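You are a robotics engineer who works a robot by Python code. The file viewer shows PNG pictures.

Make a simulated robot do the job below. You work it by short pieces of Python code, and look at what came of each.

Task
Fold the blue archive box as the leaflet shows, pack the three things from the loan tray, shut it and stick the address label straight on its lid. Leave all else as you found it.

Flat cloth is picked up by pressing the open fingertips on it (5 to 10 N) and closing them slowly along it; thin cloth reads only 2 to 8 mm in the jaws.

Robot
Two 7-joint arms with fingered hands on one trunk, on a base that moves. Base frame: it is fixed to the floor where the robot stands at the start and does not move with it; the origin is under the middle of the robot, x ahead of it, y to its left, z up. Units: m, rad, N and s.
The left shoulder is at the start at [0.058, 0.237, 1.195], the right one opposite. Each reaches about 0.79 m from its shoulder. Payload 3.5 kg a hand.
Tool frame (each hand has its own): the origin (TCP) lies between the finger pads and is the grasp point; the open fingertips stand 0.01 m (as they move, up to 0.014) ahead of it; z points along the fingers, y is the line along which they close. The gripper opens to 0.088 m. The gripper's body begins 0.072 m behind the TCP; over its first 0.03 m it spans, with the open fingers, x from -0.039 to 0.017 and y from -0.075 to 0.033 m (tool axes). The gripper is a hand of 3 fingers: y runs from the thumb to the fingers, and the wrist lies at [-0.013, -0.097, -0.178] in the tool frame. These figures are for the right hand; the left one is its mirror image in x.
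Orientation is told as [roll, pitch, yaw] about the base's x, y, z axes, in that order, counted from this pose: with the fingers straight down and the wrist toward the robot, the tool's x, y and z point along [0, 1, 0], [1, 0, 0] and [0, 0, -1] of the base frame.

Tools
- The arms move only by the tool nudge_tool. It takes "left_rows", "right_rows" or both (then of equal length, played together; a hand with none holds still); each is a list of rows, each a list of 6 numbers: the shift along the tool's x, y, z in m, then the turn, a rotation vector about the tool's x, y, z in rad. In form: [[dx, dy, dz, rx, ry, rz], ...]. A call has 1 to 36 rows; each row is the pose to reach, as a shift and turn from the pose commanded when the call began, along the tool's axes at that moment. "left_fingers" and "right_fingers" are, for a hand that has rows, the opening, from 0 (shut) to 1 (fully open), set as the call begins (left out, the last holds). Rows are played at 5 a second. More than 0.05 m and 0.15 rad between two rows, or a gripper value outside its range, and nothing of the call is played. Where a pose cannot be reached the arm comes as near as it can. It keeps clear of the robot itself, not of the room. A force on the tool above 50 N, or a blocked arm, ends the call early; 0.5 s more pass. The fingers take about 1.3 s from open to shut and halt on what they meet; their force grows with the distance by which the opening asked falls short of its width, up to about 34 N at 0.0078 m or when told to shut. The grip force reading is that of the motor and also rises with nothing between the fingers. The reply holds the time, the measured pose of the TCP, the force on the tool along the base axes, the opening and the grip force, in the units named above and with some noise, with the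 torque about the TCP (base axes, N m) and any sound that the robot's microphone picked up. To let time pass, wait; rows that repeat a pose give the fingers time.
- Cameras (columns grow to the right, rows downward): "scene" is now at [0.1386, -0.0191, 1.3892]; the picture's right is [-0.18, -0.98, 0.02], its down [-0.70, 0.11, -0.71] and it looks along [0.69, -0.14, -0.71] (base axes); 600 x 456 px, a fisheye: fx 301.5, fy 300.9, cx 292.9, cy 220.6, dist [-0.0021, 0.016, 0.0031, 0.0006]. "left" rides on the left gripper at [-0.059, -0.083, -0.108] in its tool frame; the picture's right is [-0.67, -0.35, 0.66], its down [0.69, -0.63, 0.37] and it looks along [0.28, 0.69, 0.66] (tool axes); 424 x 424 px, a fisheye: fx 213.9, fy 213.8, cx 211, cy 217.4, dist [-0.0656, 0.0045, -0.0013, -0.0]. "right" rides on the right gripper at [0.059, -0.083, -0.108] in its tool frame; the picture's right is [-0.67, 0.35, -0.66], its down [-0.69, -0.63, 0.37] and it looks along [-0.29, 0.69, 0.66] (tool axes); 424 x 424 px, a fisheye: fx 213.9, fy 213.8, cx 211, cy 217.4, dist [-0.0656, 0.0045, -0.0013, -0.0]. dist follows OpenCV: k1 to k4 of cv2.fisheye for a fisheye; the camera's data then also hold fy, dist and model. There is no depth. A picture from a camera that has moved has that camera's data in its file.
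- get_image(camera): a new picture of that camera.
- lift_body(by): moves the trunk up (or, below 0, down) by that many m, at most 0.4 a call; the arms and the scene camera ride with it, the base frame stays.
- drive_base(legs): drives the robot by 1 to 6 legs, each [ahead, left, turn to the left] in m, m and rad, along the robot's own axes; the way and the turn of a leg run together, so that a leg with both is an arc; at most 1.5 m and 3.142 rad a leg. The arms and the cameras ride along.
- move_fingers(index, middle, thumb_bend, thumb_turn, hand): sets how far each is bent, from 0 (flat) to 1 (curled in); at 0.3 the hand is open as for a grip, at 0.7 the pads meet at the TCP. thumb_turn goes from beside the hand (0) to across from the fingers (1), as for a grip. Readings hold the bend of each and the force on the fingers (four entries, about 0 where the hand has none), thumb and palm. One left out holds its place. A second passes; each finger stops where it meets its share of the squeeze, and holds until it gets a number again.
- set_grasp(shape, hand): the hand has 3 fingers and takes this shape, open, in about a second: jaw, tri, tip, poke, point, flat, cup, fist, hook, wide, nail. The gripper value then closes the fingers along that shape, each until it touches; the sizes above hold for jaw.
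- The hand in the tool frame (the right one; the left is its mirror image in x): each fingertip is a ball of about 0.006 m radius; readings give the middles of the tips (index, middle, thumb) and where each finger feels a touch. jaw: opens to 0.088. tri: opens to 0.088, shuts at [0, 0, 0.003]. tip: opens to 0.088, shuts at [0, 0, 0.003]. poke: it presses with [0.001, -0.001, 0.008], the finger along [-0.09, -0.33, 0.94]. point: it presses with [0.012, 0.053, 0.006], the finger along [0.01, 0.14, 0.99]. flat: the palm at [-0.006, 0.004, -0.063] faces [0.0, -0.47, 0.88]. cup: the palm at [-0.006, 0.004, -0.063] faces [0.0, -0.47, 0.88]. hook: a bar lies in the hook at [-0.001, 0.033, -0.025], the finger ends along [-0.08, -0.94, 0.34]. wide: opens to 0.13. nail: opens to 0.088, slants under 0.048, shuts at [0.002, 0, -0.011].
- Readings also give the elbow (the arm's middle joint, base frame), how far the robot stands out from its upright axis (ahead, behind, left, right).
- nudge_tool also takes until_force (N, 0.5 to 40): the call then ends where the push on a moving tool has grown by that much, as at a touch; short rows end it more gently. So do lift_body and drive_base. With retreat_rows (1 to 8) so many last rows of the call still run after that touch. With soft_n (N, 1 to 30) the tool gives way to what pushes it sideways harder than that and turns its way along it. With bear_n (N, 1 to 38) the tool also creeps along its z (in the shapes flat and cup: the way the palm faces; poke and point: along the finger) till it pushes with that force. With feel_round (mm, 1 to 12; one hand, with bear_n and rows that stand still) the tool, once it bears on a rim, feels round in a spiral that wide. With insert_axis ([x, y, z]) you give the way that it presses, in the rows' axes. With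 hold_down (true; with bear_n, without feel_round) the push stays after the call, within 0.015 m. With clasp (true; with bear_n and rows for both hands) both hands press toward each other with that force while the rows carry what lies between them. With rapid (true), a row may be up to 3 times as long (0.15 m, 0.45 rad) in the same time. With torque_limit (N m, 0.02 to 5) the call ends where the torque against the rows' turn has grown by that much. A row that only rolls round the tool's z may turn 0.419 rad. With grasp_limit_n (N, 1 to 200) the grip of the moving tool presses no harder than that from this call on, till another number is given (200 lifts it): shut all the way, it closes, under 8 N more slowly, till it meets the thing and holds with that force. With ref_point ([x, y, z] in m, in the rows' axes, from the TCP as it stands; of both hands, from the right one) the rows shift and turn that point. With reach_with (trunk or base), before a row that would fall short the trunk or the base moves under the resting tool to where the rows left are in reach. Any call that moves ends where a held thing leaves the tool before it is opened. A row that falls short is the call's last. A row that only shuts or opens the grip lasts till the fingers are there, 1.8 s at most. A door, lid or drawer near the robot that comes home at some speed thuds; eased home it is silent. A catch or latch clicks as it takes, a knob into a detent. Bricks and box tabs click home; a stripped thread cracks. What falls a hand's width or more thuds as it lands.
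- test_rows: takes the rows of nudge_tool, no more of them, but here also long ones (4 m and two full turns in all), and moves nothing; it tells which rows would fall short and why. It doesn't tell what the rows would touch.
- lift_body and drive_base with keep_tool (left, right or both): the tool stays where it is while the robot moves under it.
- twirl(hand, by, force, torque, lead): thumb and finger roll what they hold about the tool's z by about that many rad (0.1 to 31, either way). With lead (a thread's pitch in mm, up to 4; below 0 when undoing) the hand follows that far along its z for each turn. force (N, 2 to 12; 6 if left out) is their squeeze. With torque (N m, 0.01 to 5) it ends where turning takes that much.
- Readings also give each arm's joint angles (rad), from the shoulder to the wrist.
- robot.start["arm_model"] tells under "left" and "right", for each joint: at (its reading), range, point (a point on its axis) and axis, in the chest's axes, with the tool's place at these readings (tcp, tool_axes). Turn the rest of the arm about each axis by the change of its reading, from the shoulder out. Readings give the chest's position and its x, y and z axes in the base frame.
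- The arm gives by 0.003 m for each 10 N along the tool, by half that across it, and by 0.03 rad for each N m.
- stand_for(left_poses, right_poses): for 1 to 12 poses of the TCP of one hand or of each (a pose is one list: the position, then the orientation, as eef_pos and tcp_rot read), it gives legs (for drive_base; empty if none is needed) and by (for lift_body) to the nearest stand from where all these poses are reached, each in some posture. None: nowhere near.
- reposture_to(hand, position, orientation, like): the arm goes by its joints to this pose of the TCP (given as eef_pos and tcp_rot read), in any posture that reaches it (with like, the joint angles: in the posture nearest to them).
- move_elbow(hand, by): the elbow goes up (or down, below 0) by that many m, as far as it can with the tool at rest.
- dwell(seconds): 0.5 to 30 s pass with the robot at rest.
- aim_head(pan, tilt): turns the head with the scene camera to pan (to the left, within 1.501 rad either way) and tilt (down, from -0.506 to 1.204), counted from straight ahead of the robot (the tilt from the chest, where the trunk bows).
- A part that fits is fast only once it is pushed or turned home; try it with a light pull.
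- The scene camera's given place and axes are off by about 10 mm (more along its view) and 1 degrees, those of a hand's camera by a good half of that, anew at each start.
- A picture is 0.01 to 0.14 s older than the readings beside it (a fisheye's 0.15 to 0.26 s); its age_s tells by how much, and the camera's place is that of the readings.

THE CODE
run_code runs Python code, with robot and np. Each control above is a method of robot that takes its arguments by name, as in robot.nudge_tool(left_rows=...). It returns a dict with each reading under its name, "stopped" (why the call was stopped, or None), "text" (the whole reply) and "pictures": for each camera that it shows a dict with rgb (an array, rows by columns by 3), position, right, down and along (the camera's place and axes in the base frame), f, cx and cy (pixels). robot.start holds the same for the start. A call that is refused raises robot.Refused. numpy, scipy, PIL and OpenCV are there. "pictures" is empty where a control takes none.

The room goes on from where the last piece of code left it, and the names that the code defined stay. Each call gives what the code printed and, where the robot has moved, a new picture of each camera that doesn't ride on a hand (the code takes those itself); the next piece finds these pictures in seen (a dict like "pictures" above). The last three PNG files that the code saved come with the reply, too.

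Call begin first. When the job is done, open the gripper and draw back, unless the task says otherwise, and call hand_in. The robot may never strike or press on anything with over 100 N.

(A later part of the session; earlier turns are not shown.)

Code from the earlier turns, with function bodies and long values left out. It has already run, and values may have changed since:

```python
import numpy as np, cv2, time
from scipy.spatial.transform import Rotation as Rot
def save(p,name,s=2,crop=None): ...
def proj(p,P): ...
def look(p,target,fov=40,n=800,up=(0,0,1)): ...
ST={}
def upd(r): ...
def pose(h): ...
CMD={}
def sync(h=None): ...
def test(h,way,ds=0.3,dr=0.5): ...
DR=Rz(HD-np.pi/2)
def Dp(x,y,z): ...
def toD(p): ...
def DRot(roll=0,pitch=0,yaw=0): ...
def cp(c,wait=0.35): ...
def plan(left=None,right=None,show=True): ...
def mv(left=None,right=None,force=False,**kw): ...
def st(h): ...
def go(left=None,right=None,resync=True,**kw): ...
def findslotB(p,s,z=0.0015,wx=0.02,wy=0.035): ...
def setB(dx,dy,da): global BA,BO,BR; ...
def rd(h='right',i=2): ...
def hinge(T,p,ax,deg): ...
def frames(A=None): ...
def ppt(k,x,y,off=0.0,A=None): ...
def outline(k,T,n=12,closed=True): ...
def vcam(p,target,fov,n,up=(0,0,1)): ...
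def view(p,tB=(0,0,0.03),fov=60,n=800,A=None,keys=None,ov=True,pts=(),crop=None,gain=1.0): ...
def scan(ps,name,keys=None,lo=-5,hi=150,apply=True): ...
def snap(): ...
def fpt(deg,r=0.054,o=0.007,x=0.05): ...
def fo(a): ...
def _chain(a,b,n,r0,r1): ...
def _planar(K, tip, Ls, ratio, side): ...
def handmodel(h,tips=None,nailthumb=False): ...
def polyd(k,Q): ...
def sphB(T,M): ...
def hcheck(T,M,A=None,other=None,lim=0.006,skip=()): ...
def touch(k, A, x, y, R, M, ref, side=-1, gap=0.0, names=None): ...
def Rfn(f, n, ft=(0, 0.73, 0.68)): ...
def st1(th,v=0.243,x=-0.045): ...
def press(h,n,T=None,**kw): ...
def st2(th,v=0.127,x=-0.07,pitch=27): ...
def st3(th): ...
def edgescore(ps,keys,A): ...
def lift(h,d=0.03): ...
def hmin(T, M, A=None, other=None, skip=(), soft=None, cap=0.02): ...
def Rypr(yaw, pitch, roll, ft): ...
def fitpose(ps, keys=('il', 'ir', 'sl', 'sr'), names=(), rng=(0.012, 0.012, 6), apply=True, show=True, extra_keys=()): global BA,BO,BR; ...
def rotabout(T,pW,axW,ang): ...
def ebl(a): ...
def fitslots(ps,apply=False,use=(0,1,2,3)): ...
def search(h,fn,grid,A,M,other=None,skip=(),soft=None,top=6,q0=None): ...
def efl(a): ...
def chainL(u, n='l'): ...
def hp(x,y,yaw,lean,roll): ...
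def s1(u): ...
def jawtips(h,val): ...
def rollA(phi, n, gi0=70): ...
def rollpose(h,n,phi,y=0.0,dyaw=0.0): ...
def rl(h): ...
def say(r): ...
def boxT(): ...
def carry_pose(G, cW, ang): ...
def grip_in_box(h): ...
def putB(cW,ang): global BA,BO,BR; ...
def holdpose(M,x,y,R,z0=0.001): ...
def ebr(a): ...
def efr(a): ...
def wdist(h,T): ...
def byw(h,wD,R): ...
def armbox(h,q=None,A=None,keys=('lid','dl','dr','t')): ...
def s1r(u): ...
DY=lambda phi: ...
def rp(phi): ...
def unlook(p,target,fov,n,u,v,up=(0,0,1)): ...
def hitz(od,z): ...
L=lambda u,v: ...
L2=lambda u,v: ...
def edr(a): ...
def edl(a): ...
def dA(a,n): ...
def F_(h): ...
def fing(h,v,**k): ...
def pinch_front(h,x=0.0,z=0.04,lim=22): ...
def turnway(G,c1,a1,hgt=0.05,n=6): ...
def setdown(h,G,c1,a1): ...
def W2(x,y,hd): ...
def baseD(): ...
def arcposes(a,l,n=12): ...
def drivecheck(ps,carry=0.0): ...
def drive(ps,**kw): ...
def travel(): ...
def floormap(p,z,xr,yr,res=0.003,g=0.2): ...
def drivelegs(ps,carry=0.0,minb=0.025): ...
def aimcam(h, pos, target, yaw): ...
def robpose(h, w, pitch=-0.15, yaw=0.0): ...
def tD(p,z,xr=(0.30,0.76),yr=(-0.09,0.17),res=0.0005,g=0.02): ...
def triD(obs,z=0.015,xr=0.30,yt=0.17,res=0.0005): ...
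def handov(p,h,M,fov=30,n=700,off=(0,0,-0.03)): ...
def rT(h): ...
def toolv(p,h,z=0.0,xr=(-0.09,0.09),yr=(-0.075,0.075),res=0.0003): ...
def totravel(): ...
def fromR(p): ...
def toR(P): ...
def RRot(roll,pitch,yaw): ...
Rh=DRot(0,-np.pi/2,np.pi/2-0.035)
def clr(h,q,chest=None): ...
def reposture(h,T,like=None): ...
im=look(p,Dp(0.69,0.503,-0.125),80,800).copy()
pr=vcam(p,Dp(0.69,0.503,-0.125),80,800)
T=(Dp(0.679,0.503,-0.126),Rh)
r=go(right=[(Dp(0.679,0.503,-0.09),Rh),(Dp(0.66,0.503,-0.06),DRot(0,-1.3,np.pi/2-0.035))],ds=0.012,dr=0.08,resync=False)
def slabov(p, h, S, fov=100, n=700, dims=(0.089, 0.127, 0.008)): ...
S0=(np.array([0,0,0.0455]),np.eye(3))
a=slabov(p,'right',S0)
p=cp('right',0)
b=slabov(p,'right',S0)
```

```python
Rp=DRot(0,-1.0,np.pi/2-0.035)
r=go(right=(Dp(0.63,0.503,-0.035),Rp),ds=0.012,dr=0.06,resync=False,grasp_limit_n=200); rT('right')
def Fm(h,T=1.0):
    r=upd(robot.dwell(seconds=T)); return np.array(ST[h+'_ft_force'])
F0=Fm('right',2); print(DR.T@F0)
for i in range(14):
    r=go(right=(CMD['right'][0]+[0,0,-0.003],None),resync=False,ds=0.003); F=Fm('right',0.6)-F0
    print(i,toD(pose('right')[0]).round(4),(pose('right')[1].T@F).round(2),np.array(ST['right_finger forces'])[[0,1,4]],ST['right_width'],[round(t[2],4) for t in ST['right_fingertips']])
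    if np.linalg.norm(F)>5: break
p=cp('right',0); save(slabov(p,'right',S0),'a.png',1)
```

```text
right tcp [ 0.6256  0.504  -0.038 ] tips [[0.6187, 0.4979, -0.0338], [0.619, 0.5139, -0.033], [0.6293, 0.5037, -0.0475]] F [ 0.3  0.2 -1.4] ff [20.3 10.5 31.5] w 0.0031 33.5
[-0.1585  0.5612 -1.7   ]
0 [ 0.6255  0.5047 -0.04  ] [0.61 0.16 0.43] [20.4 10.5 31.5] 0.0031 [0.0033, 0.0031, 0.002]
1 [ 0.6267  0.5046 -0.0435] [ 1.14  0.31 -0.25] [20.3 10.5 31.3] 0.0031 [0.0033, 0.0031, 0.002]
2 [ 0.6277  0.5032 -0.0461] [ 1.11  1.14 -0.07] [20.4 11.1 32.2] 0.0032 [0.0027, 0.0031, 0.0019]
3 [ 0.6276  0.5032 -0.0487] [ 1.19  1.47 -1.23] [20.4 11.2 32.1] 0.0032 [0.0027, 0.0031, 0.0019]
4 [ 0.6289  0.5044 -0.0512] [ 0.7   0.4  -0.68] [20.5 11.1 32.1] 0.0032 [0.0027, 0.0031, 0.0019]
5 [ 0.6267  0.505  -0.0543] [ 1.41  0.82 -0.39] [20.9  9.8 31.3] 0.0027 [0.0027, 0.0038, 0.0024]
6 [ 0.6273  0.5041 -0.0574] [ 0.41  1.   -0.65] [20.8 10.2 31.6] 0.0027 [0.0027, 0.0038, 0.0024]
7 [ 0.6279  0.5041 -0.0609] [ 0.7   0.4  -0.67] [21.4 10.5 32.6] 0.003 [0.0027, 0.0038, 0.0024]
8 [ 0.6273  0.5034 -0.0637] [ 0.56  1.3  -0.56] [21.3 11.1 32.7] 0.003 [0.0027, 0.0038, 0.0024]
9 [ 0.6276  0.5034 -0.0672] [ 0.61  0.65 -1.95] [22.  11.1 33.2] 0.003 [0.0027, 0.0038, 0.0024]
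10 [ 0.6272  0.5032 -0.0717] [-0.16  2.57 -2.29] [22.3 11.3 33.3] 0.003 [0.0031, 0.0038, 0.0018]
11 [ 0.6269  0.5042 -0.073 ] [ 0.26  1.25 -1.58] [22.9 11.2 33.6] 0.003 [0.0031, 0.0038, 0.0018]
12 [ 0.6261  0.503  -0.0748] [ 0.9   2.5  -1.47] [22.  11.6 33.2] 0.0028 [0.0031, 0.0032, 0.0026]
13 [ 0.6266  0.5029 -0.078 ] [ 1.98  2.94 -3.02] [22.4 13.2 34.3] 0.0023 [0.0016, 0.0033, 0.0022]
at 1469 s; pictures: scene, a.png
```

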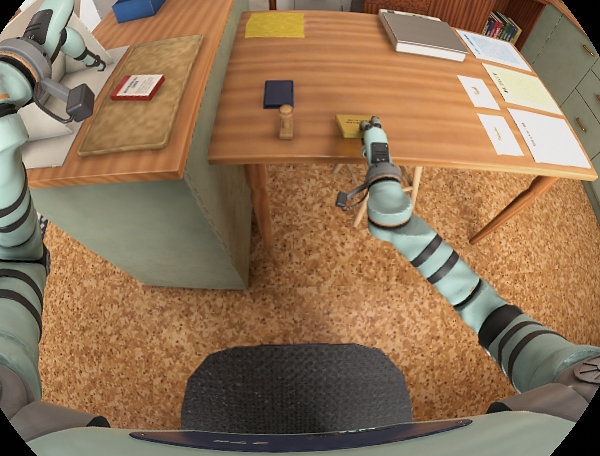

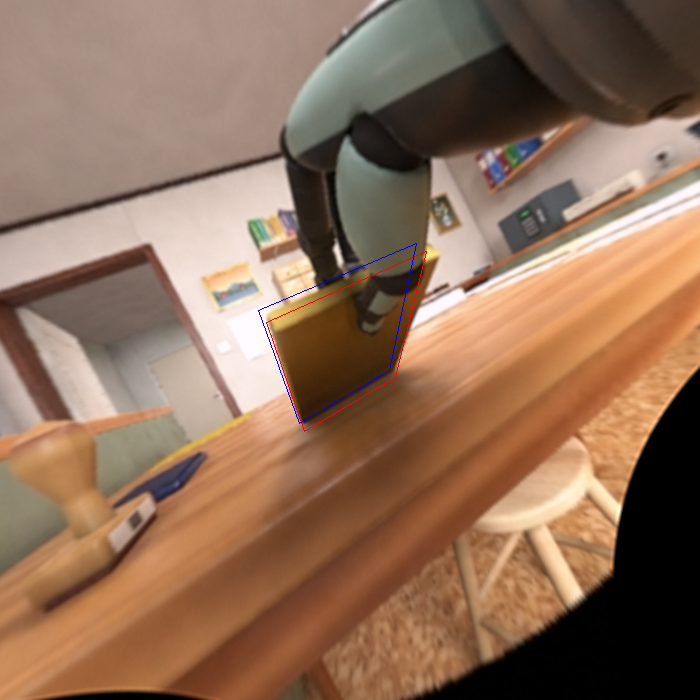

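```python
for i in range(4):
    r=go(right=(CMD['right'][0]+[0,0,-0.003],None),resync=False,ds=0.003); F=Fm('right',2)-F0
    print(i,toD(pose('right')[0]).round(4),(pose('right')[1].T@F).round(2),np.array(ST['right_finger forces'])[[0,1,4]],ST['right_width'],[round(t[2],4) for t in ST['right_fingertips']])
    if np.linalg.norm(F)>7: break
p=cp('right',0); a=slabov(p,'right',S0)
F=Fm('right',8)-F0; print((pose('right')[1].T@F).round(2))
r=go(right=(CMD['right'][0]+[0,0,0.04],None),resync=False,ds=0.008); rT('right')
p=cp('right',0.5); save(np.hstack([a,slabov(p,'right',S0)]),'a.png',1)
```

```text
0 [ 0.6272  0.5022 -0.0814] [ 1.77  2.59 -2.25] [24.3 11.9 34.9] 0.0026 [0.0017, 0.0028, 0.0022]
1 [ 0.6266  0.5013 -0.0835] [ 1.33  2.84 -3.73] [25.9  9.7 33.8] 0.0027 [0.0032, 0.0028, 0.0022]
2 [ 0.6268  0.5027 -0.0865] [ 0.35  3.12 -3.68] [26.6 10.5 34.7] 0.0029 [0.0019, 0.0028, 0.002]
3 [ 0.6277  0.5012 -0.0878] [ 0.63  3.7  -5.4 ] [25.9 12.6 35. ] 0.003 [0.0019, 0.0028, 0.002]
[ 0.44  4.12 -4.74]
right tcp [ 0.6277  0.5035 -0.0496] tips [[0.6186, 0.4975, -0.0445], [0.6207, 0.5114, -0.0441], [0.6305, 0.5031, -0.0559]] F [ 0.2 -0.3 -0.8] ff [21.  12.8 34.4] w 0.0031 33.6
at 1492 s; pictures: scene, a.png
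```

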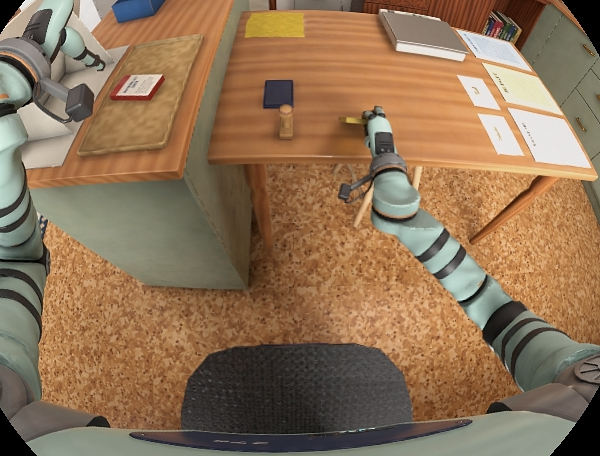

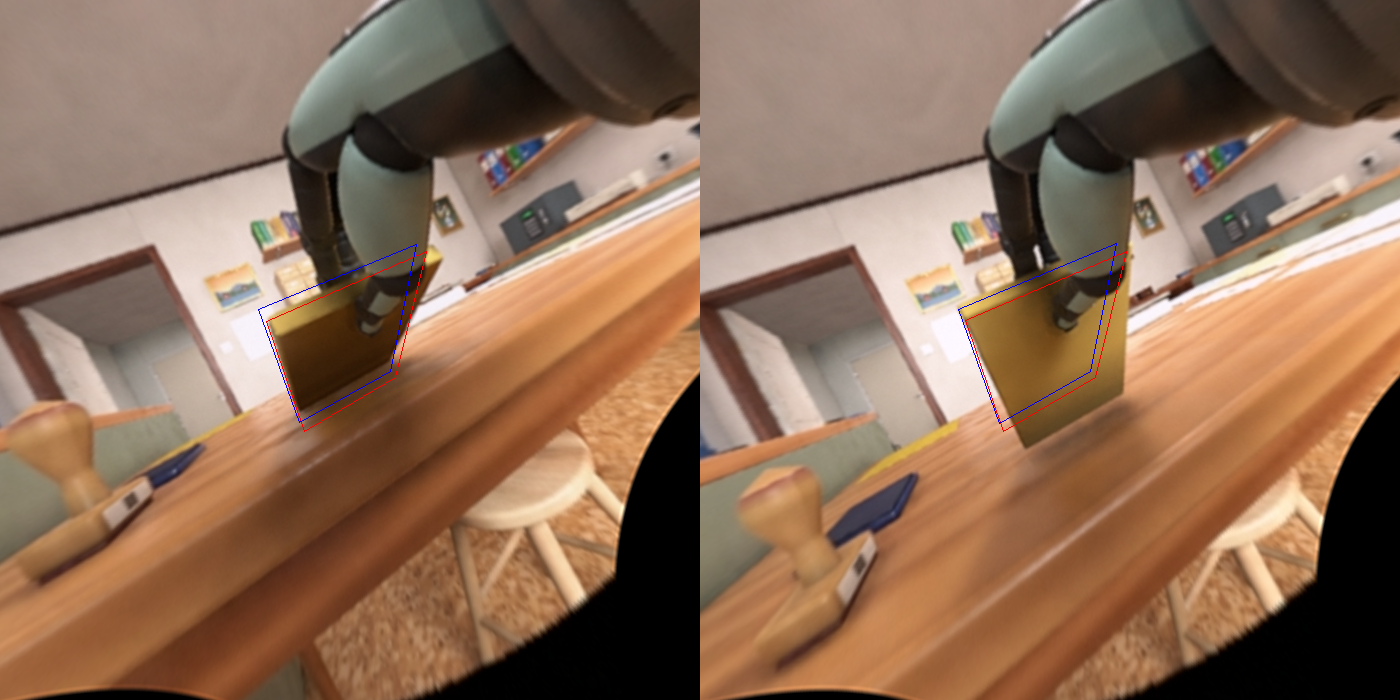

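```python
src='''
SD=(0.089,0.127,0.008)
def slabpts(x,dims=None,face=-1):
    w,l,t=dims or SD; R=Rot.from_euler('xyz',np.radians(x[2:5])).as_matrix()
    Q=np.array([(-w/2,face*t/2,0),(w/2,face*t/2,0),(w/2,face*t/2,l),(-w/2,face*t/2,l)])+[x[0]*0.001,0,-x[1]*0.001]
    return Q@R.T+[0,x[5]*0.001,0.003]
def fitslab(p,h,x0,n=40,dims=None,chan=None):
    from scipy.optimize import minimize
    P,R=pose(h); f=np.log(np.asarray(p['rgb']).astype(np.float32)+12); f=cv2.GaussianBlur(f,(0,0),0.9)
    g=np.dstack([(f[...,1]-f[...,2])*1.5,(f[...,1]-f[...,0])*2.5,f[...,1]*0.4]); gx=cv2.Sobel(g,cv2.CV_32F,1,0)/8; gy=cv2.Sobel(g,cv2.CV_32F,0,1)/8
    def sc(x):
        Q=slabpts(x,dims); tot=0
        for a,b,t0,t1 in ((1,2,0.03,0.97),(2,3,0.03,0.97),(3,0,0.03,0.75),(1,0,0.03,0.4)):
            uv=proj(p,(Q[a]+(Q[b]-Q[a])*np.linspace(t0,t1,25)[:,None])@R.T+P); t=np.diff(uv,axis=0); L=np.linalg.norm(t,axis=1); c=((uv[1:]+uv[:-1])/2).astype(np.float32); nr=np.c_[-t[:,1],t[:,0]]/(L[:,None]+1e-9)
            A=cv2.remap(gx,c[None,:,0],c[None,:,1],cv2.INTER_LINEAR)[0]; B=cv2.remap(gy,c[None,:,0],c[None,:,1],cv2.INTER_LINEAR)[0]
            tot+=np.linalg.norm((A*nr[:,:1]+B*nr[:,1:]).mean(0))**0.7
        return -tot+0.004*x[5]**2
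    rs=np.random.RandomState(1); x0=np.array(x0,float); cand=sorted([x0]+[x0+rs.uniform(-1,1,6)*[3,3,8,5,4,1] for i in range(n*15)],key=sc); best=None
    for c in cand[:4]:
        s=minimize(sc,c,method='Nelder-Mead',options=dict(initial_simplex=np.vstack([c,c+1.5*np.eye(6)]),maxfev=400,xatol=0.1,fatol=1e-4))
        if best is None or s.fun<best.fun: best=s
    return best.x
def slabview(p,h,x,fov=100,n=700,dims=None,zc=0.05):
    P,R=pose(h); tg=P+R@np.array([0,0,zc]); up=-R[:,2]; im=look(p,tg,fov,n,up).copy(); pr=vcam(p,tg,fov,n,up)
    cv2.polylines(im,[np.round(pr(slabpts(x,dims)@R.T+P)).astype(np.int32)],True,(255,0,0),1); return im
'''
open('h32.py','w').write(src); exec(src)
r=go(right=[(Dp(0.62,0.50,0.0),DRot(0,-0.6,np.pi/2)),(Dp(0.60,0.50,0.01),DRot(0,0,np.pi/2))],resync=False,ds=0.02,dr=0.08); say(r); print(ST['right_joint angles'])
p=cp('right',0.5); SX=fitslab(p,'right',[0,20,8,0,0,0]); print(SX.round(1)); a=slabview(p,'right',SX)
upd(robot.dwell(seconds=30)); upd(robot.dwell(seconds=30)); p=cp('right',0); SX=fitslab(p,'right',SX); print(SX.round(1)); save(np.hstack([a,slabview(p,'right',SX)]),'a.png',1)
```

```text
[1.03, 0.445, -0.288, 1.597, 1.052, -1.998, 1.183]
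[-1.9 25.5  6.4 -0.7 -6.8 -0.7]
[ 0.7 25.  12.5 -2.8  0.3  0.2]
at 1560 s; pictures: scene, a.png
```

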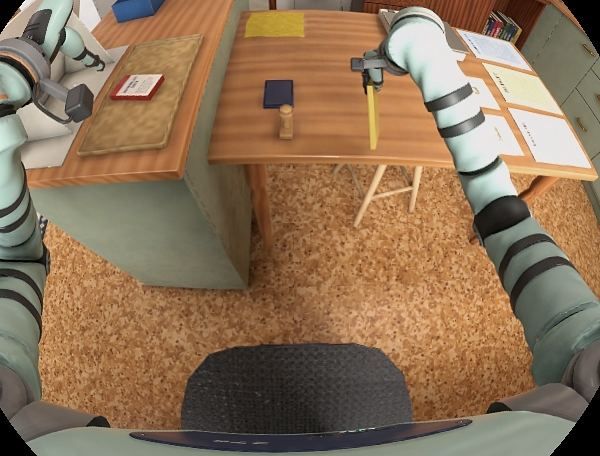

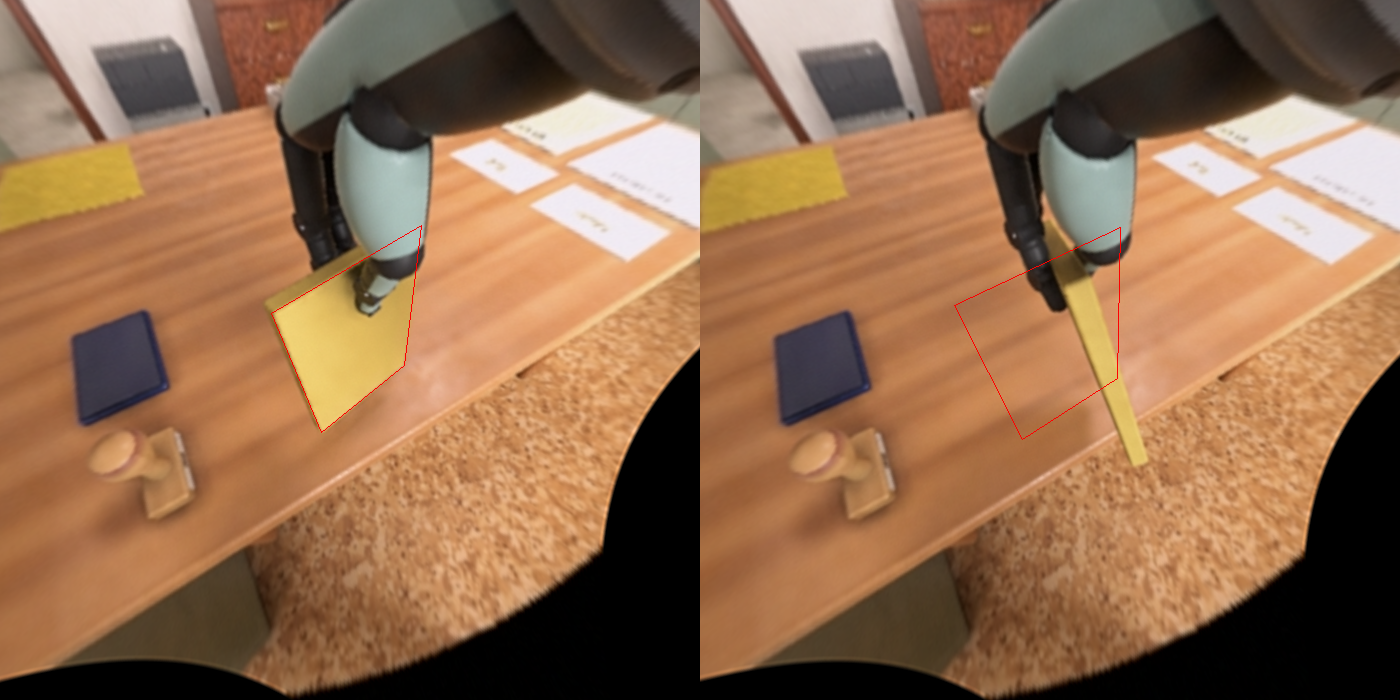

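```python
print(ST['right_fingertips'],ST['right_bend'],ST['right_finger forces'],ST['right_width'],ST['right_grasp_force']); print({k:ST[k] for k in ST if 'touch' in k})
r=go(right=(Dp(0.53,0.52,0.0),None),resync=False,ds=0.02); say(r)
print(ST['right_fingertips'],ST['right_bend'],ST['right_finger forces'],ST['right_width'],ST['right_grasp_force'])
V=snap(); save(np.hstack([slabview(V[2],'right',SX),look(V[0],pose('right')[0]+[0,0,-0.04],25,700)]),'a.png',1)
```

```text
[[0.0037, -0.0081, -0.0033], [-0.0054, 0.0102, 0.0046], [-0.0185, 0.004, -0.0062]] [0.76, 0.65, 0.7, 1.0] [11.0, 19.8, 0.0, 0.0, 30.1, 0.0] 0.0016 33.9
{'right_touch': [[0.001, -0.009, -0.0041], [-0.0062, 0.0261, -0.013], [-0.0163, 0.0048, -0.0045]], 'left_touch': [[-0.0092, 0.0586, 0.0042], None, None]}
[[0.0037, -0.0081, -0.0033], [-0.0054, 0.0102, 0.0046], [-0.0185, 0.004, -0.0062]] [0.76, 0.65, 0.7, 1.0] [11.7, 20.7, 0.1, 0.1, 31.9, 0.0] 0.0012 33.7
at 1564 s; pictures: scene, a.png
```

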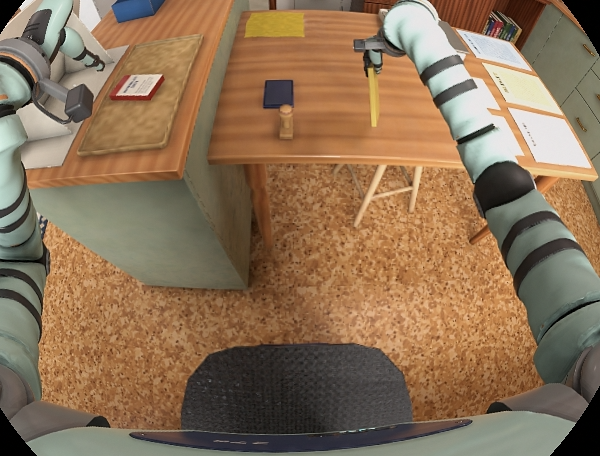

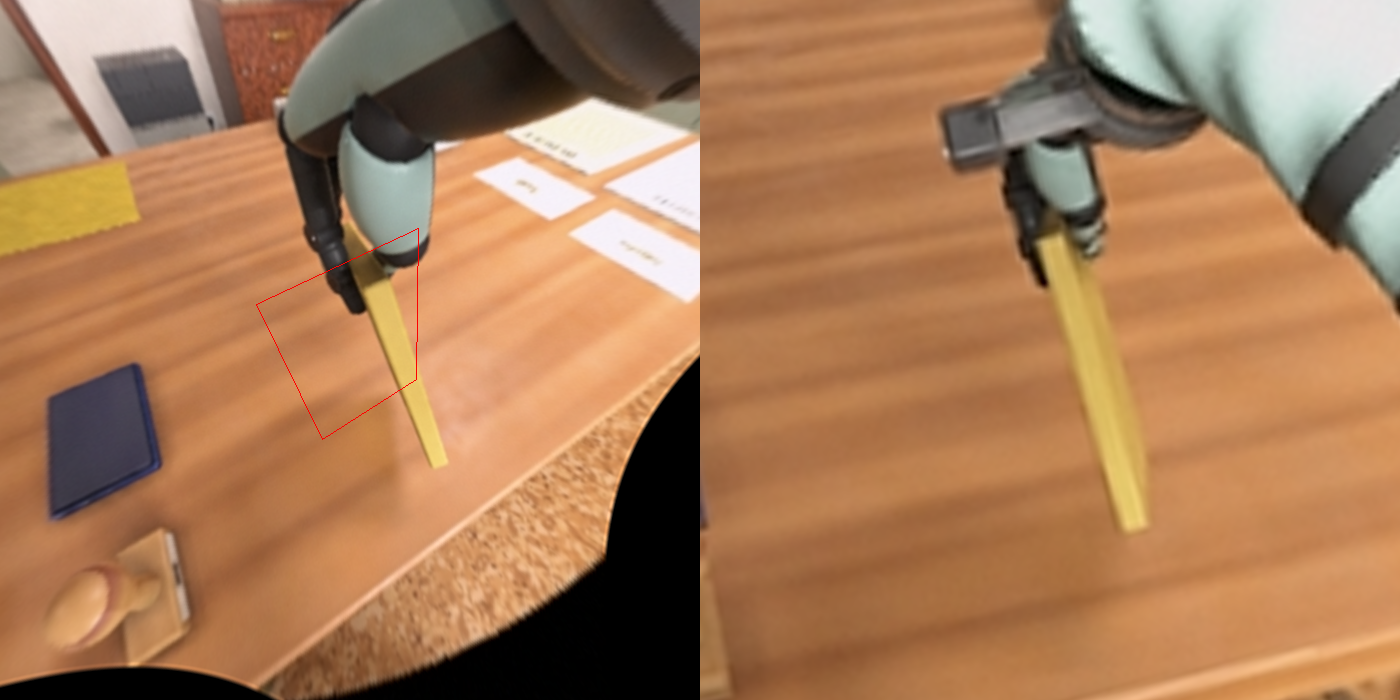

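```python
def rf_(h='right'): print(np.array(ST[h+'_fingertips']).round(4).tolist(),ST[h+'_bend'],np.array(ST[h+'_finger forces'])[[0,1,4]],ST[h+'_width'],ST[h+'_grasp_force'])
r=go(right=(Dp(0.53,0.52,-0.04),None),resync=False,ds=0.003,until_force=2,quiet=True); rT('right')
r=fing('right',0.06,hold=4,grasp_limit_n=12); rf_()
r=fing('right',0.13,hold=4); rf_()
V=snap(); save(np.hstack([slabview(V[2],'right',SX),look(V[0],pose('right')[0]+[0,0,-0.04],25,700)]),'a.png',1)
```

```text
right tcp [ 0.5279  0.5223 -0.0235] tips [[0.536, 0.5186, -0.0202], [0.5176, 0.5277, -0.0281], [0.5238, 0.5408, -0.0174]] F [ 0.2  1.  -1. ] ff [11.6 20.7 32. ] w 0.0009 33.8
[[0.0043, 0.0079, 0.0043], [-0.0089, 0.0065, 0.0032], [0.0043, -0.0097, 0.0023]] [0.67, 0.69, 0.66, 0.99] [6.3 2.8 9.2] 0.0062 8.3
[[0.0046, 0.0117, 0.0029], [-0.0105, 0.0117, 0.0038], [0.0008, -0.0121, 0.0026]] [0.64, 0.65, 0.65, 1.0] [0.2 0.  0.2] 0.011 0.1
at 1572 s; pictures: scene, a.png
```

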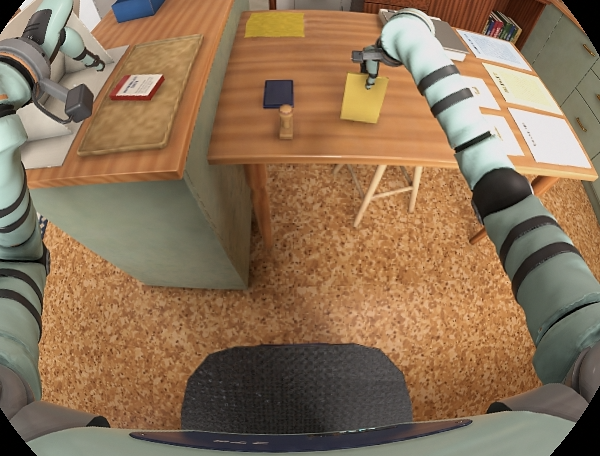

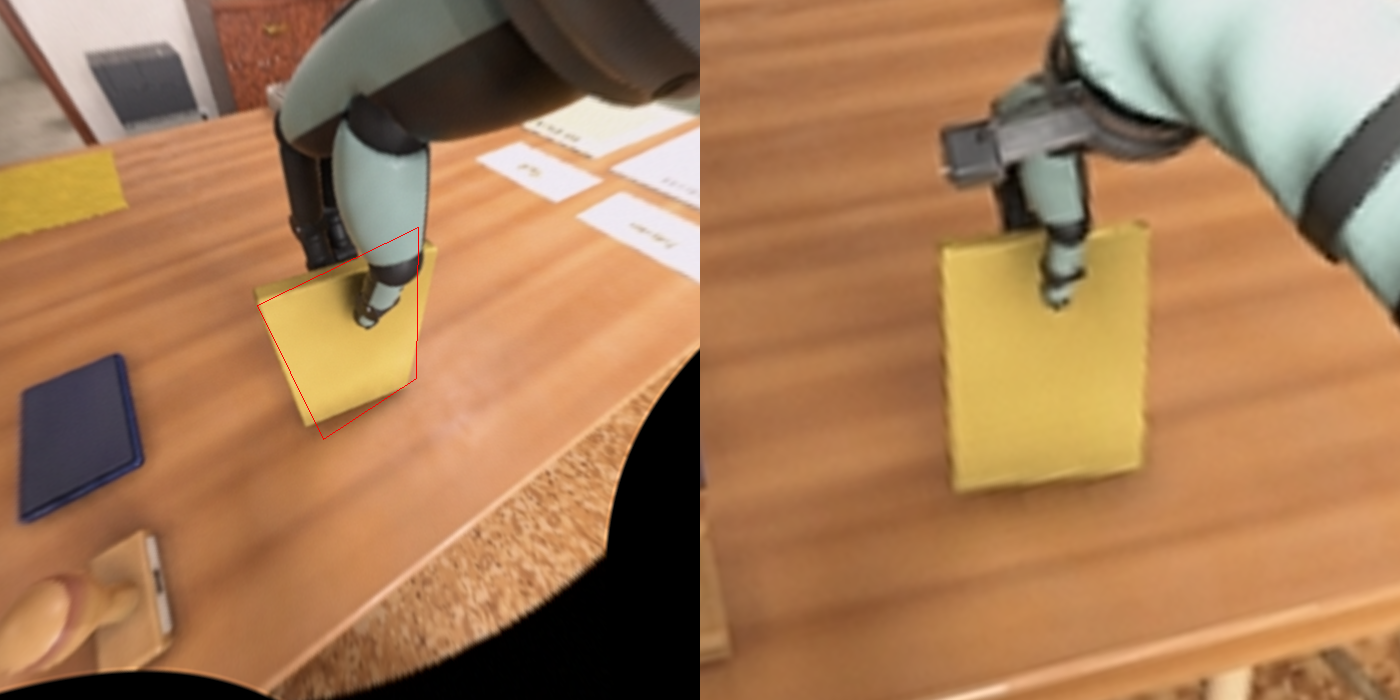

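```python
SX=fitslab(V[2],'right',[0,22,4,0,8,0]); print(SX.round(1))
r=fing('right',0.02,hold=5,grasp_limit_n=200); rf_()
r=go(right=(CMD['right'][0]+[0,0,0.008],None),resync=False,ds=0.004)
for i in range(6):
    p=cp('right',0.3); SX=fitslab(p,'right',SX,n=15); print(SX.round(1),end=' '); rf_()
    if i==0: a=slabview(p,'right',SX)
    if abs(SX[4])>18: break
    upd(robot.dwell(seconds=20))
save(np.hstack([a,slabview(p,'right',SX)]),'a.png',1)
```

```text
[ 1.2 27.8  8.5 -0.4 11.3 -1.3]
[[0.0012, 0.0091, 0.0027], [-0.0093, 0.0084, 0.0013], [0.0009, -0.0088, 0.0028]] [0.67, 0.69, 0.67, 1.0] [14.1  5.  17.6] 0.0064 21.4
[-0.4 31.   7.   0.3 -1.3 -1. ] [[0.0039, 0.0091, 0.0024], [-0.0093, 0.0084, 0.0013], [0.0009, -0.0088, 0.0028]] [0.67, 0.68, 0.67, 1.0] [11.8  5.1 16.8] 0.0068 20.9
[-1.6 30.5  7.5  1.1  4.8 -0.7] [[0.0031, 0.0084, 0.0031], [-0.0102, 0.0091, 0.0023], [0.0008, -0.0093, 0.0022]] [0.67, 0.68, 0.66, 1.0] [14.2  4.5 18.7] 0.0066 21.3
[-1.5 30.9  5.7  1.7 -2.4 -1.2] [[0.0071, 0.007, 0.0029], [-0.0101, 0.0102, 0.0041], [0.0008, -0.0093, 0.0022]] [0.68, 0.66, 0.67, 1.0] [10.9  4.1 15. ] 0.0051 15.4
[-3.9 30.6  6.9  5.   2.9 -1.2] [[0.005, 0.0093, 0.0028], [-0.0092, 0.0091, 0.0033], [0.0008, -0.0093, 0.0022]] [0.68, 0.67, 0.67, 1.0] [13.1  4.2 17.3] 0.0059 18.4
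[-5.6 30.3  6.   2.4  9.9 -0.8] [[0.0009, 0.0094, 0.0028], [-0.0087, 0.0083, 0.0031], [0.0008, -0.0093, 0.0022]] [0.66, 0.68, 0.67, 1.0] [12.1  3.6 15. ] 0.0055 16.0
[-4.8 30.   6.8  5.   0.8 -1.2] [[0.0062, 0.0086, 0.0042], [-0.0088, 0.0088, 0.0028], [0.0008, -0.0093, 0.0022]] [0.67, 0.67, 0.67, 1.0] [10.1  3.4 13.6] 0.0055 15.5
at 1709 s; pictures: scene, a.png
```

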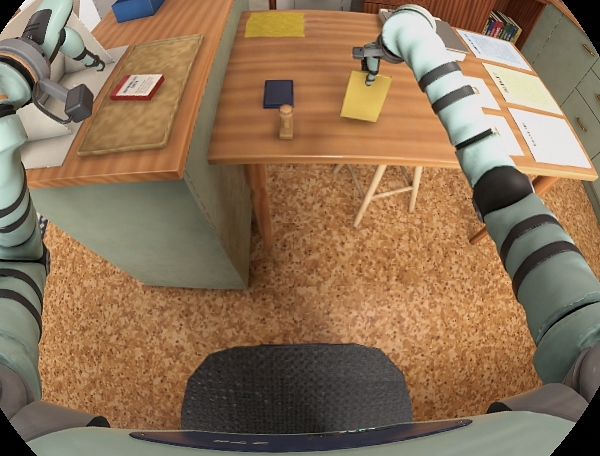

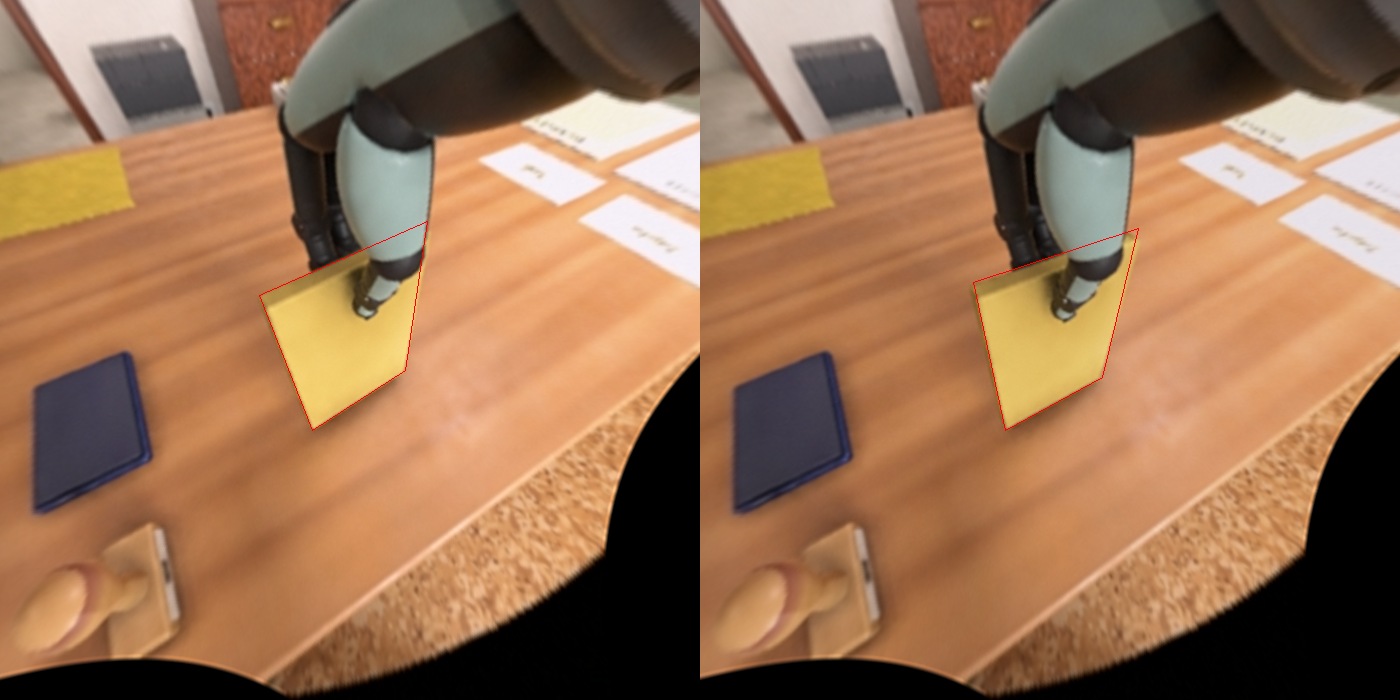

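```python
src='''
def reseat(h,d,dz=0.0):
    # stand the slab on the surface under it, loosen, shift the hand by d (tool x) and dz, and close again
    P,R=CMD[h]; r=go(**{h:(P+[0,0,-0.03],R)},resync=False,ds=0.003,until_force=2,quiet=True); z=pose(h)[0][2]
    fing(h,0.13,hold=3); P=CMD[h][0]
    go(**{h:(P+R[:,0]*d+[0,0,dz],R)},resync=False,ds=0.003,hold=1); fing(h,0.02,hold=5); rf_(h)
    go(**{h:(CMD[h][0]+[0,0,0.012],R)},resync=False,ds=0.005); return z
'''
open('h33.py','w').write(src); exec(src)
z=reseat('right',-0.003); print(z-0.885)
p=cp('right',0.3); SX=fitslab(p,'right',[0,23,7,0,0,0],n=15); print(SX.round(1)); save(slabview(p,'right',SX),'a.png',1)
r=upd(robot.lift_body(by=0.26)); say(r); sync(); print(toD(pose('right')[0]),toD(pose('left')[0]),ST['trunk travel left (down, up)'])
T=robpose('right',(0.33,-0.22,0.46),0.0); plan(right=T); print(toD(T[0]))
```

```text
[[0.0031, 0.0088, 0.0029], [-0.0088, 0.0067, 0.0021], [0.0043, -0.0087, 0.001]] [0.67, 0.7, 0.65, 1.0] [12.6  4.3 17.1] 0.0064 20.5
-0.01860000000000006
[-3.  23.8  8.4  0.2 10.9 -1. ]
[0.5267 0.5237 0.2524] [0.7103 0.1158 0.5031] [-0.436, 0.019]
right {'ik': 0.0, 'leaflet': 0.602, 'holder': 0.996, 'table': 0.431} q [ 0.45 -0.02  0.11  2.23  1.09 -2.7   1.13] elbow [1.04 0.72 0.22]
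arm-arm 0.304
[0.8095 0.5528 0.282 ]
at 1723 s; pictures: scene, a.png
```

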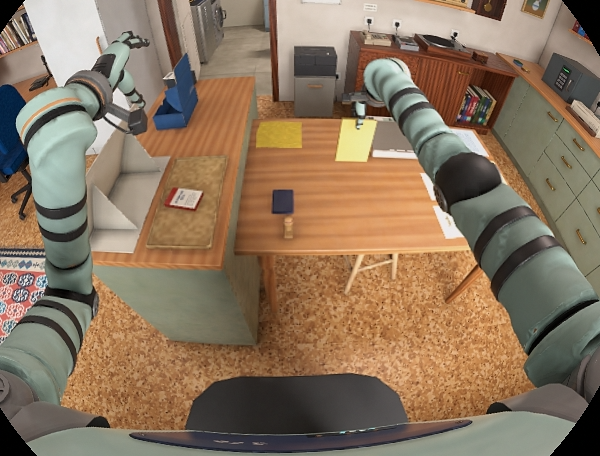

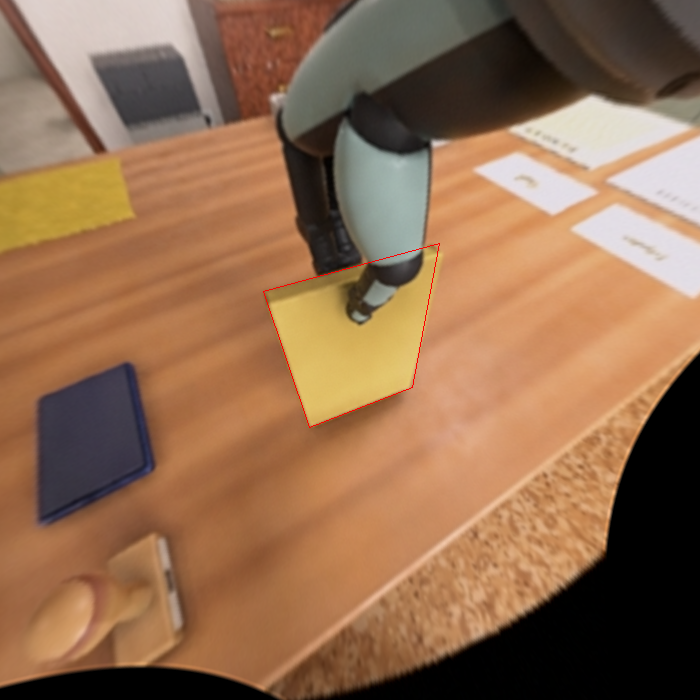

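```python
r=upd(robot.lift_body(by=-0.255)); say(r); sync(); print(toD(pose('right')[0]))
z=reseat('right',0.0,-0.009); print(z-0.885)
p=cp('right',0.3); SX=fitslab(p,'right',[0,28,7,0,0,0],n=15); print(SX.round(1)); save(slabview(p,'right',SX),'a.png',1)
r=upd(robot.lift_body(by=0.26)); say(r); sync(); rf_()
T=robpose('right',(0.34,-0.24,0.44),-0.15); mv(right=T,ds=0.03); rf_(); print(ST['right_joint angles'])
P1=[W2(1.24,-0.45,np.pi-0.03),W2(1.2,-0.98,np.pi-0.03),W2(0.1,-0.97,np.pi-0.03)]
print(drivecheck(P1,0.06))
```

```text
[0.5291 0.5247 0.0009]
[[0.0067, 0.008, 0.0031], [-0.0092, 0.0074, 0.0021], [0.0025, -0.0091, 0.0011]] [0.68, 0.69, 0.65, 1.0] [14.7  6.4 21.2] 0.0064 21.7
-0.01639999999999997
[-1.  31.6  7.7 -3.4 20.6 -0.8]
[[0.0037, 0.0079, 0.0026], [-0.0096, 0.0078, 0.0022], [0.0019, -0.0087, 0.0012]] [0.69, 0.69, 0.65, 1.0] [15.2  5.3 20.4] 0.0073 23.9
[[0.0037, 0.0079, 0.0026], [-0.0094, 0.0068, 0.0021], [0.0035, -0.0088, 0.0009]] [0.69, 0.7, 0.65, 0.99] [15.6  4.2 19.9] 0.0072 24.1
[0.396, 0.204, 0.026, 2.185, 0.918, -2.21, 0.965]
[{'leaflet': -0.003, 'holder': 0.936, 'box': 0.6, 'base': 0.136}, {'leaflet': 0.044, 'holder': 0.942, 'box': 0.635, 'base': 0.138}, {'leaflet': 0.398, 'holder': 0.452, 'box': 0.464, 'base': 0.276}]
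at 1745 s; pictures: scene, a.png
```

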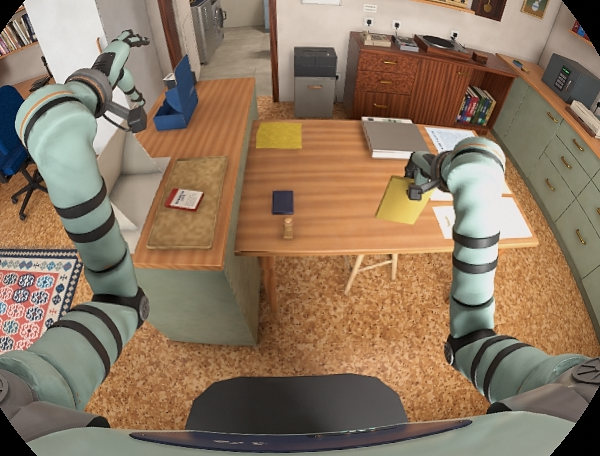

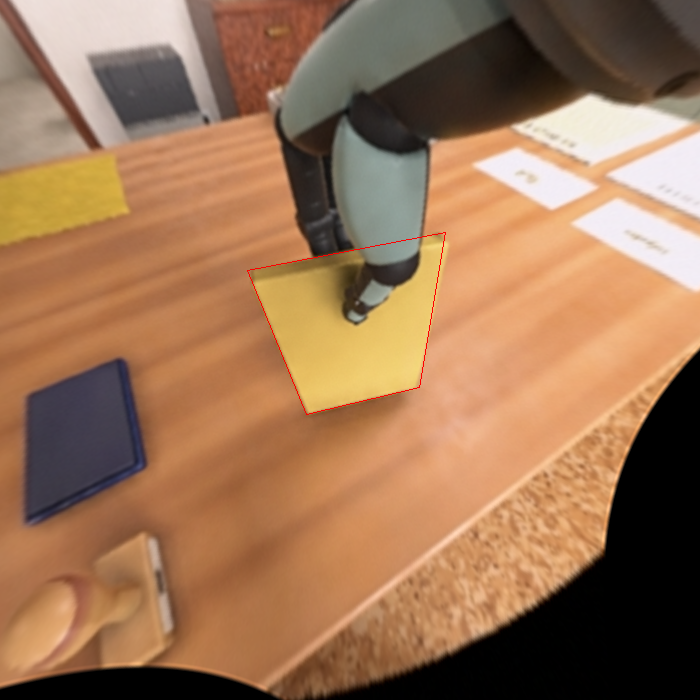

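```python
r=fing('right',0.04,hold=3); rf_()
T=robpose('right',(0.28,-0.27,0.39),0.0); plan(right=T); mv(right=T,ds=0.03); rf_(); print(ST['right_joint angles'])
p=cp('right',0.3); SX=fitslab(p,'right',[0,30,7,0,10,0],n=25); print(SX.round(1)); save(slabview(p,'right',SX),'a.png',1)
print(drivecheck(P1,0.06))
```

```text
[[0.0104, 0.004, 0.0019], [-0.009, 0.0093, 0.0028], [0.0011, -0.012, 0.0016]] [0.71, 0.67, 0.64, 1.0] [11.1  5.  16. ] 0.007 15.9
right {'ik': 0.0, 'leaflet': 0.68, 'holder': 1.221, 'table': 0.423} q [ 0.1   0.22  0.06  2.33  1.   -2.23  0.92] elbow [1.14 0.8  0.2 ]
arm-arm 0.345
[[0.0088, 0.0085, 0.0031], [-0.0078, 0.0069, 0.0019], [0.0068, -0.0104, 0.0019]] [0.68, 0.7, 0.65, 0.97] [14.6  3.  17.6] 0.0069 18.4
[0.096, 0.215, 0.061, 2.337, 0.991, -2.218, 0.915]
[ 3.6 30.7  7.6  7.6  2.3 -1.6]
[{'leaflet': 0.08, 'holder': 0.945, 'box': 0.602, 'base': 0.136}, {'leaflet': 0.082, 'holder': 1.012, 'box': 0.701, 'base': 0.138}, {'leaflet': 0.375, 'holder': 0.418, 'box': 0.446, 'base': 0.276}]
at 1750 s; pictures: scene, a.png
```

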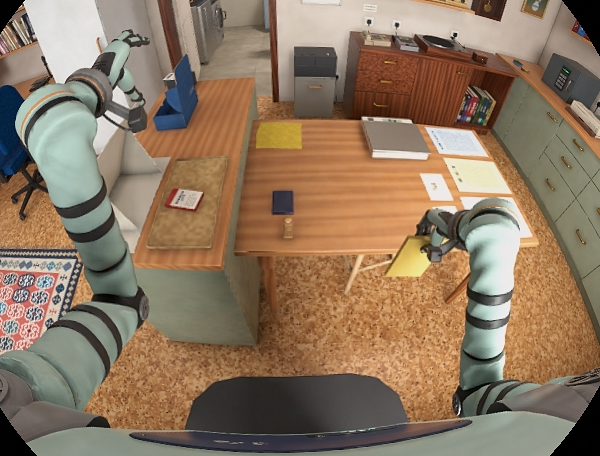

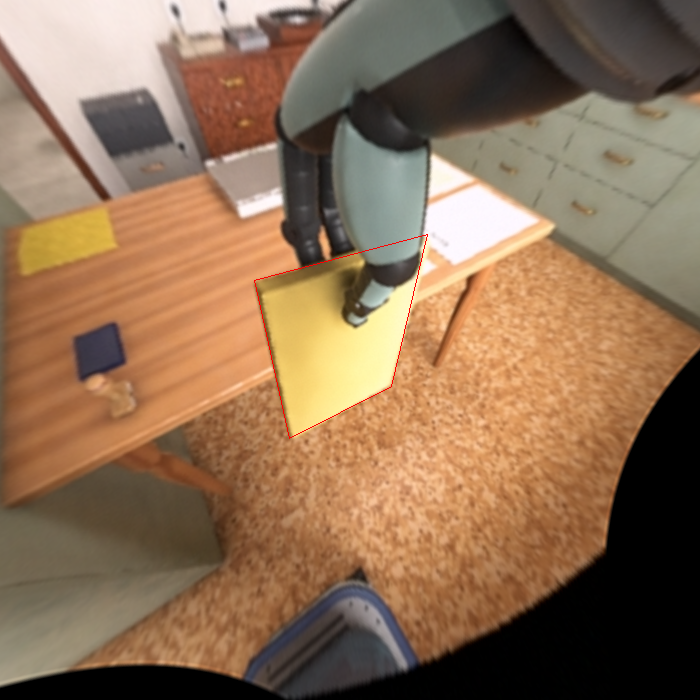

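```python
for g in P1:
    r=drive([g]); rf_()
    if r['stopped']: break
p=cp('right',0.2); SX=fitslab(p,'right',SX,n=15); print(SX.round(1)); save(slabview(p,'right',SX),'a.png',1)
```

```text
base D [ 1.251 -0.449 -3.143] None
[[0.0046, 0.008, 0.002], [-0.0088, 0.0066, 0.0022], [0.0036, -0.0119, 0.0021]] [0.68, 0.7, 0.66, 1.0] [ 7.7  4.4 12. ] 0.0066 12.6
base D [ 1.199 -0.953 -3.174] None
[[0.0039, 0.0084, 0.0043], [-0.0088, 0.0066, 0.0022], [0.0036, -0.0119, 0.0021]] [0.67, 0.7, 0.66, 1.0] [ 6.9  4.2 11.1] 0.0062 10.1
base D [ 0.105 -0.964 -3.177] None
[[0.0048, 0.0079, 0.003], [-0.0088, 0.0066, 0.0022], [0.0031, -0.0099, 0.0022]] [0.68, 0.7, 0.66, 1.0] [ 7.5  4.4 11.9] 0.006 12.1
[-2.3 28.8  6.3  2.8  9.9 -1.9]
at 1766 s; pictures: scene, a.png
```

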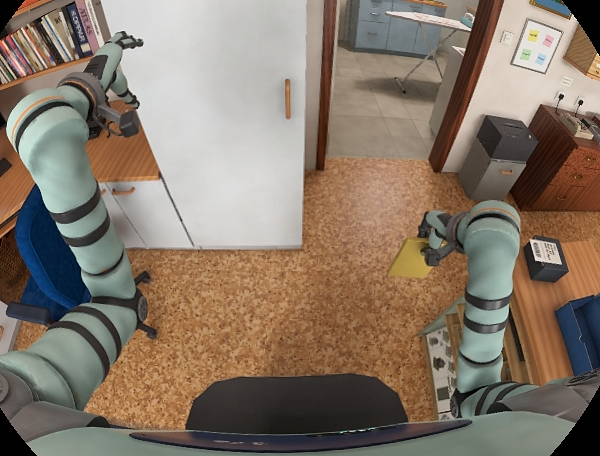

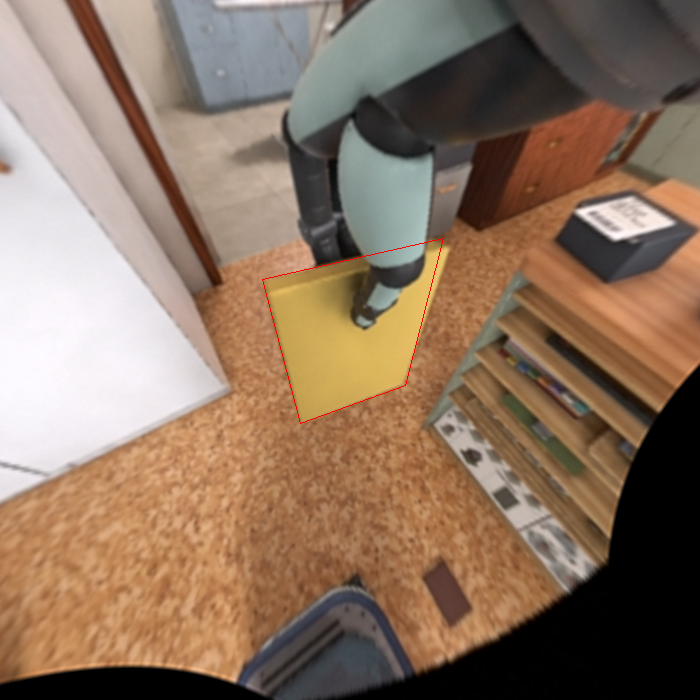

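```python
r=go(right=robpose('right',(0.36,-0.33,0.30),0.0)); say(r)
for by in (-0.22,-0.24):
    r=upd(robot.lift_body(by=by)); say(r)
sync(); rf_(); print(toR(pose('right')[0]),toR(pose('left')[0]),ST['right_joint angles'])
wayR=[(fromR((0.38,-0.39,0.33)),RRot(0,0.15,0)),(fromR((0.22,-0.39,0.17)),RRot(0,0.25,0))]
print(test('right',wayR)); r=go(right=wayR,ds=0.035); say(r); rf_()
p=cp('right',0.4); SX=fitslab(p,'right',SX,n=15); print(SX.round(1))
upd(robot.aim_head(pan=-1.0,tilt=1.1)); ps_=cp('scene')
def tF(p,z,xr,yr,res=0.0005,g=0.02): return tD(p,z-0.885,xr,yr,res,g)
save(np.hstack([tF(p,0.017,(-0.16,0.2),(-0.74,-0.44)),tF(ps_,0.017,(-0.16,0.2),(-0.74,-0.44))]),'a.png',1); save(p,'b.png',2)
```

```text
>> ['right hand out of reach, approached as far as the arm can: row 1', 'the left hand was carried 0.081 m aside']
[[0.0047, 0.0085, 0.0031], [-0.0088, 0.0066, 0.0022], [0.0026, -0.0097, 0.003]] [0.68, 0.7, 0.66, 1.0] [ 8.7  5.1 13.8] 0.0068 13.8
[ 0.455  -0.3148  0.5696] [0.5926 0.2287 0.7512] [0.106, 0.857, 0.197, 2.529, 1.014, -1.637, 1.1]
every row is in reach
right fingertips at the last pose, as now bent (base frame): [[0.815, -0.527, 0.164], [0.813, -0.514, 0.165], [0.832, -0.522, 0.169]]
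[[0.0047, 0.0085, 0.0031], [-0.0088, 0.0066, 0.0022], [0.0016, -0.0102, 0.0024]] [0.68, 0.7, 0.66, 1.0] [ 8.4  5.2 13.5] 0.0068 13.3
[-2.  30.2  3.8  2.3 10.2 -1.1]
at 1784 s; pictures: scene, a.png, b.png
```

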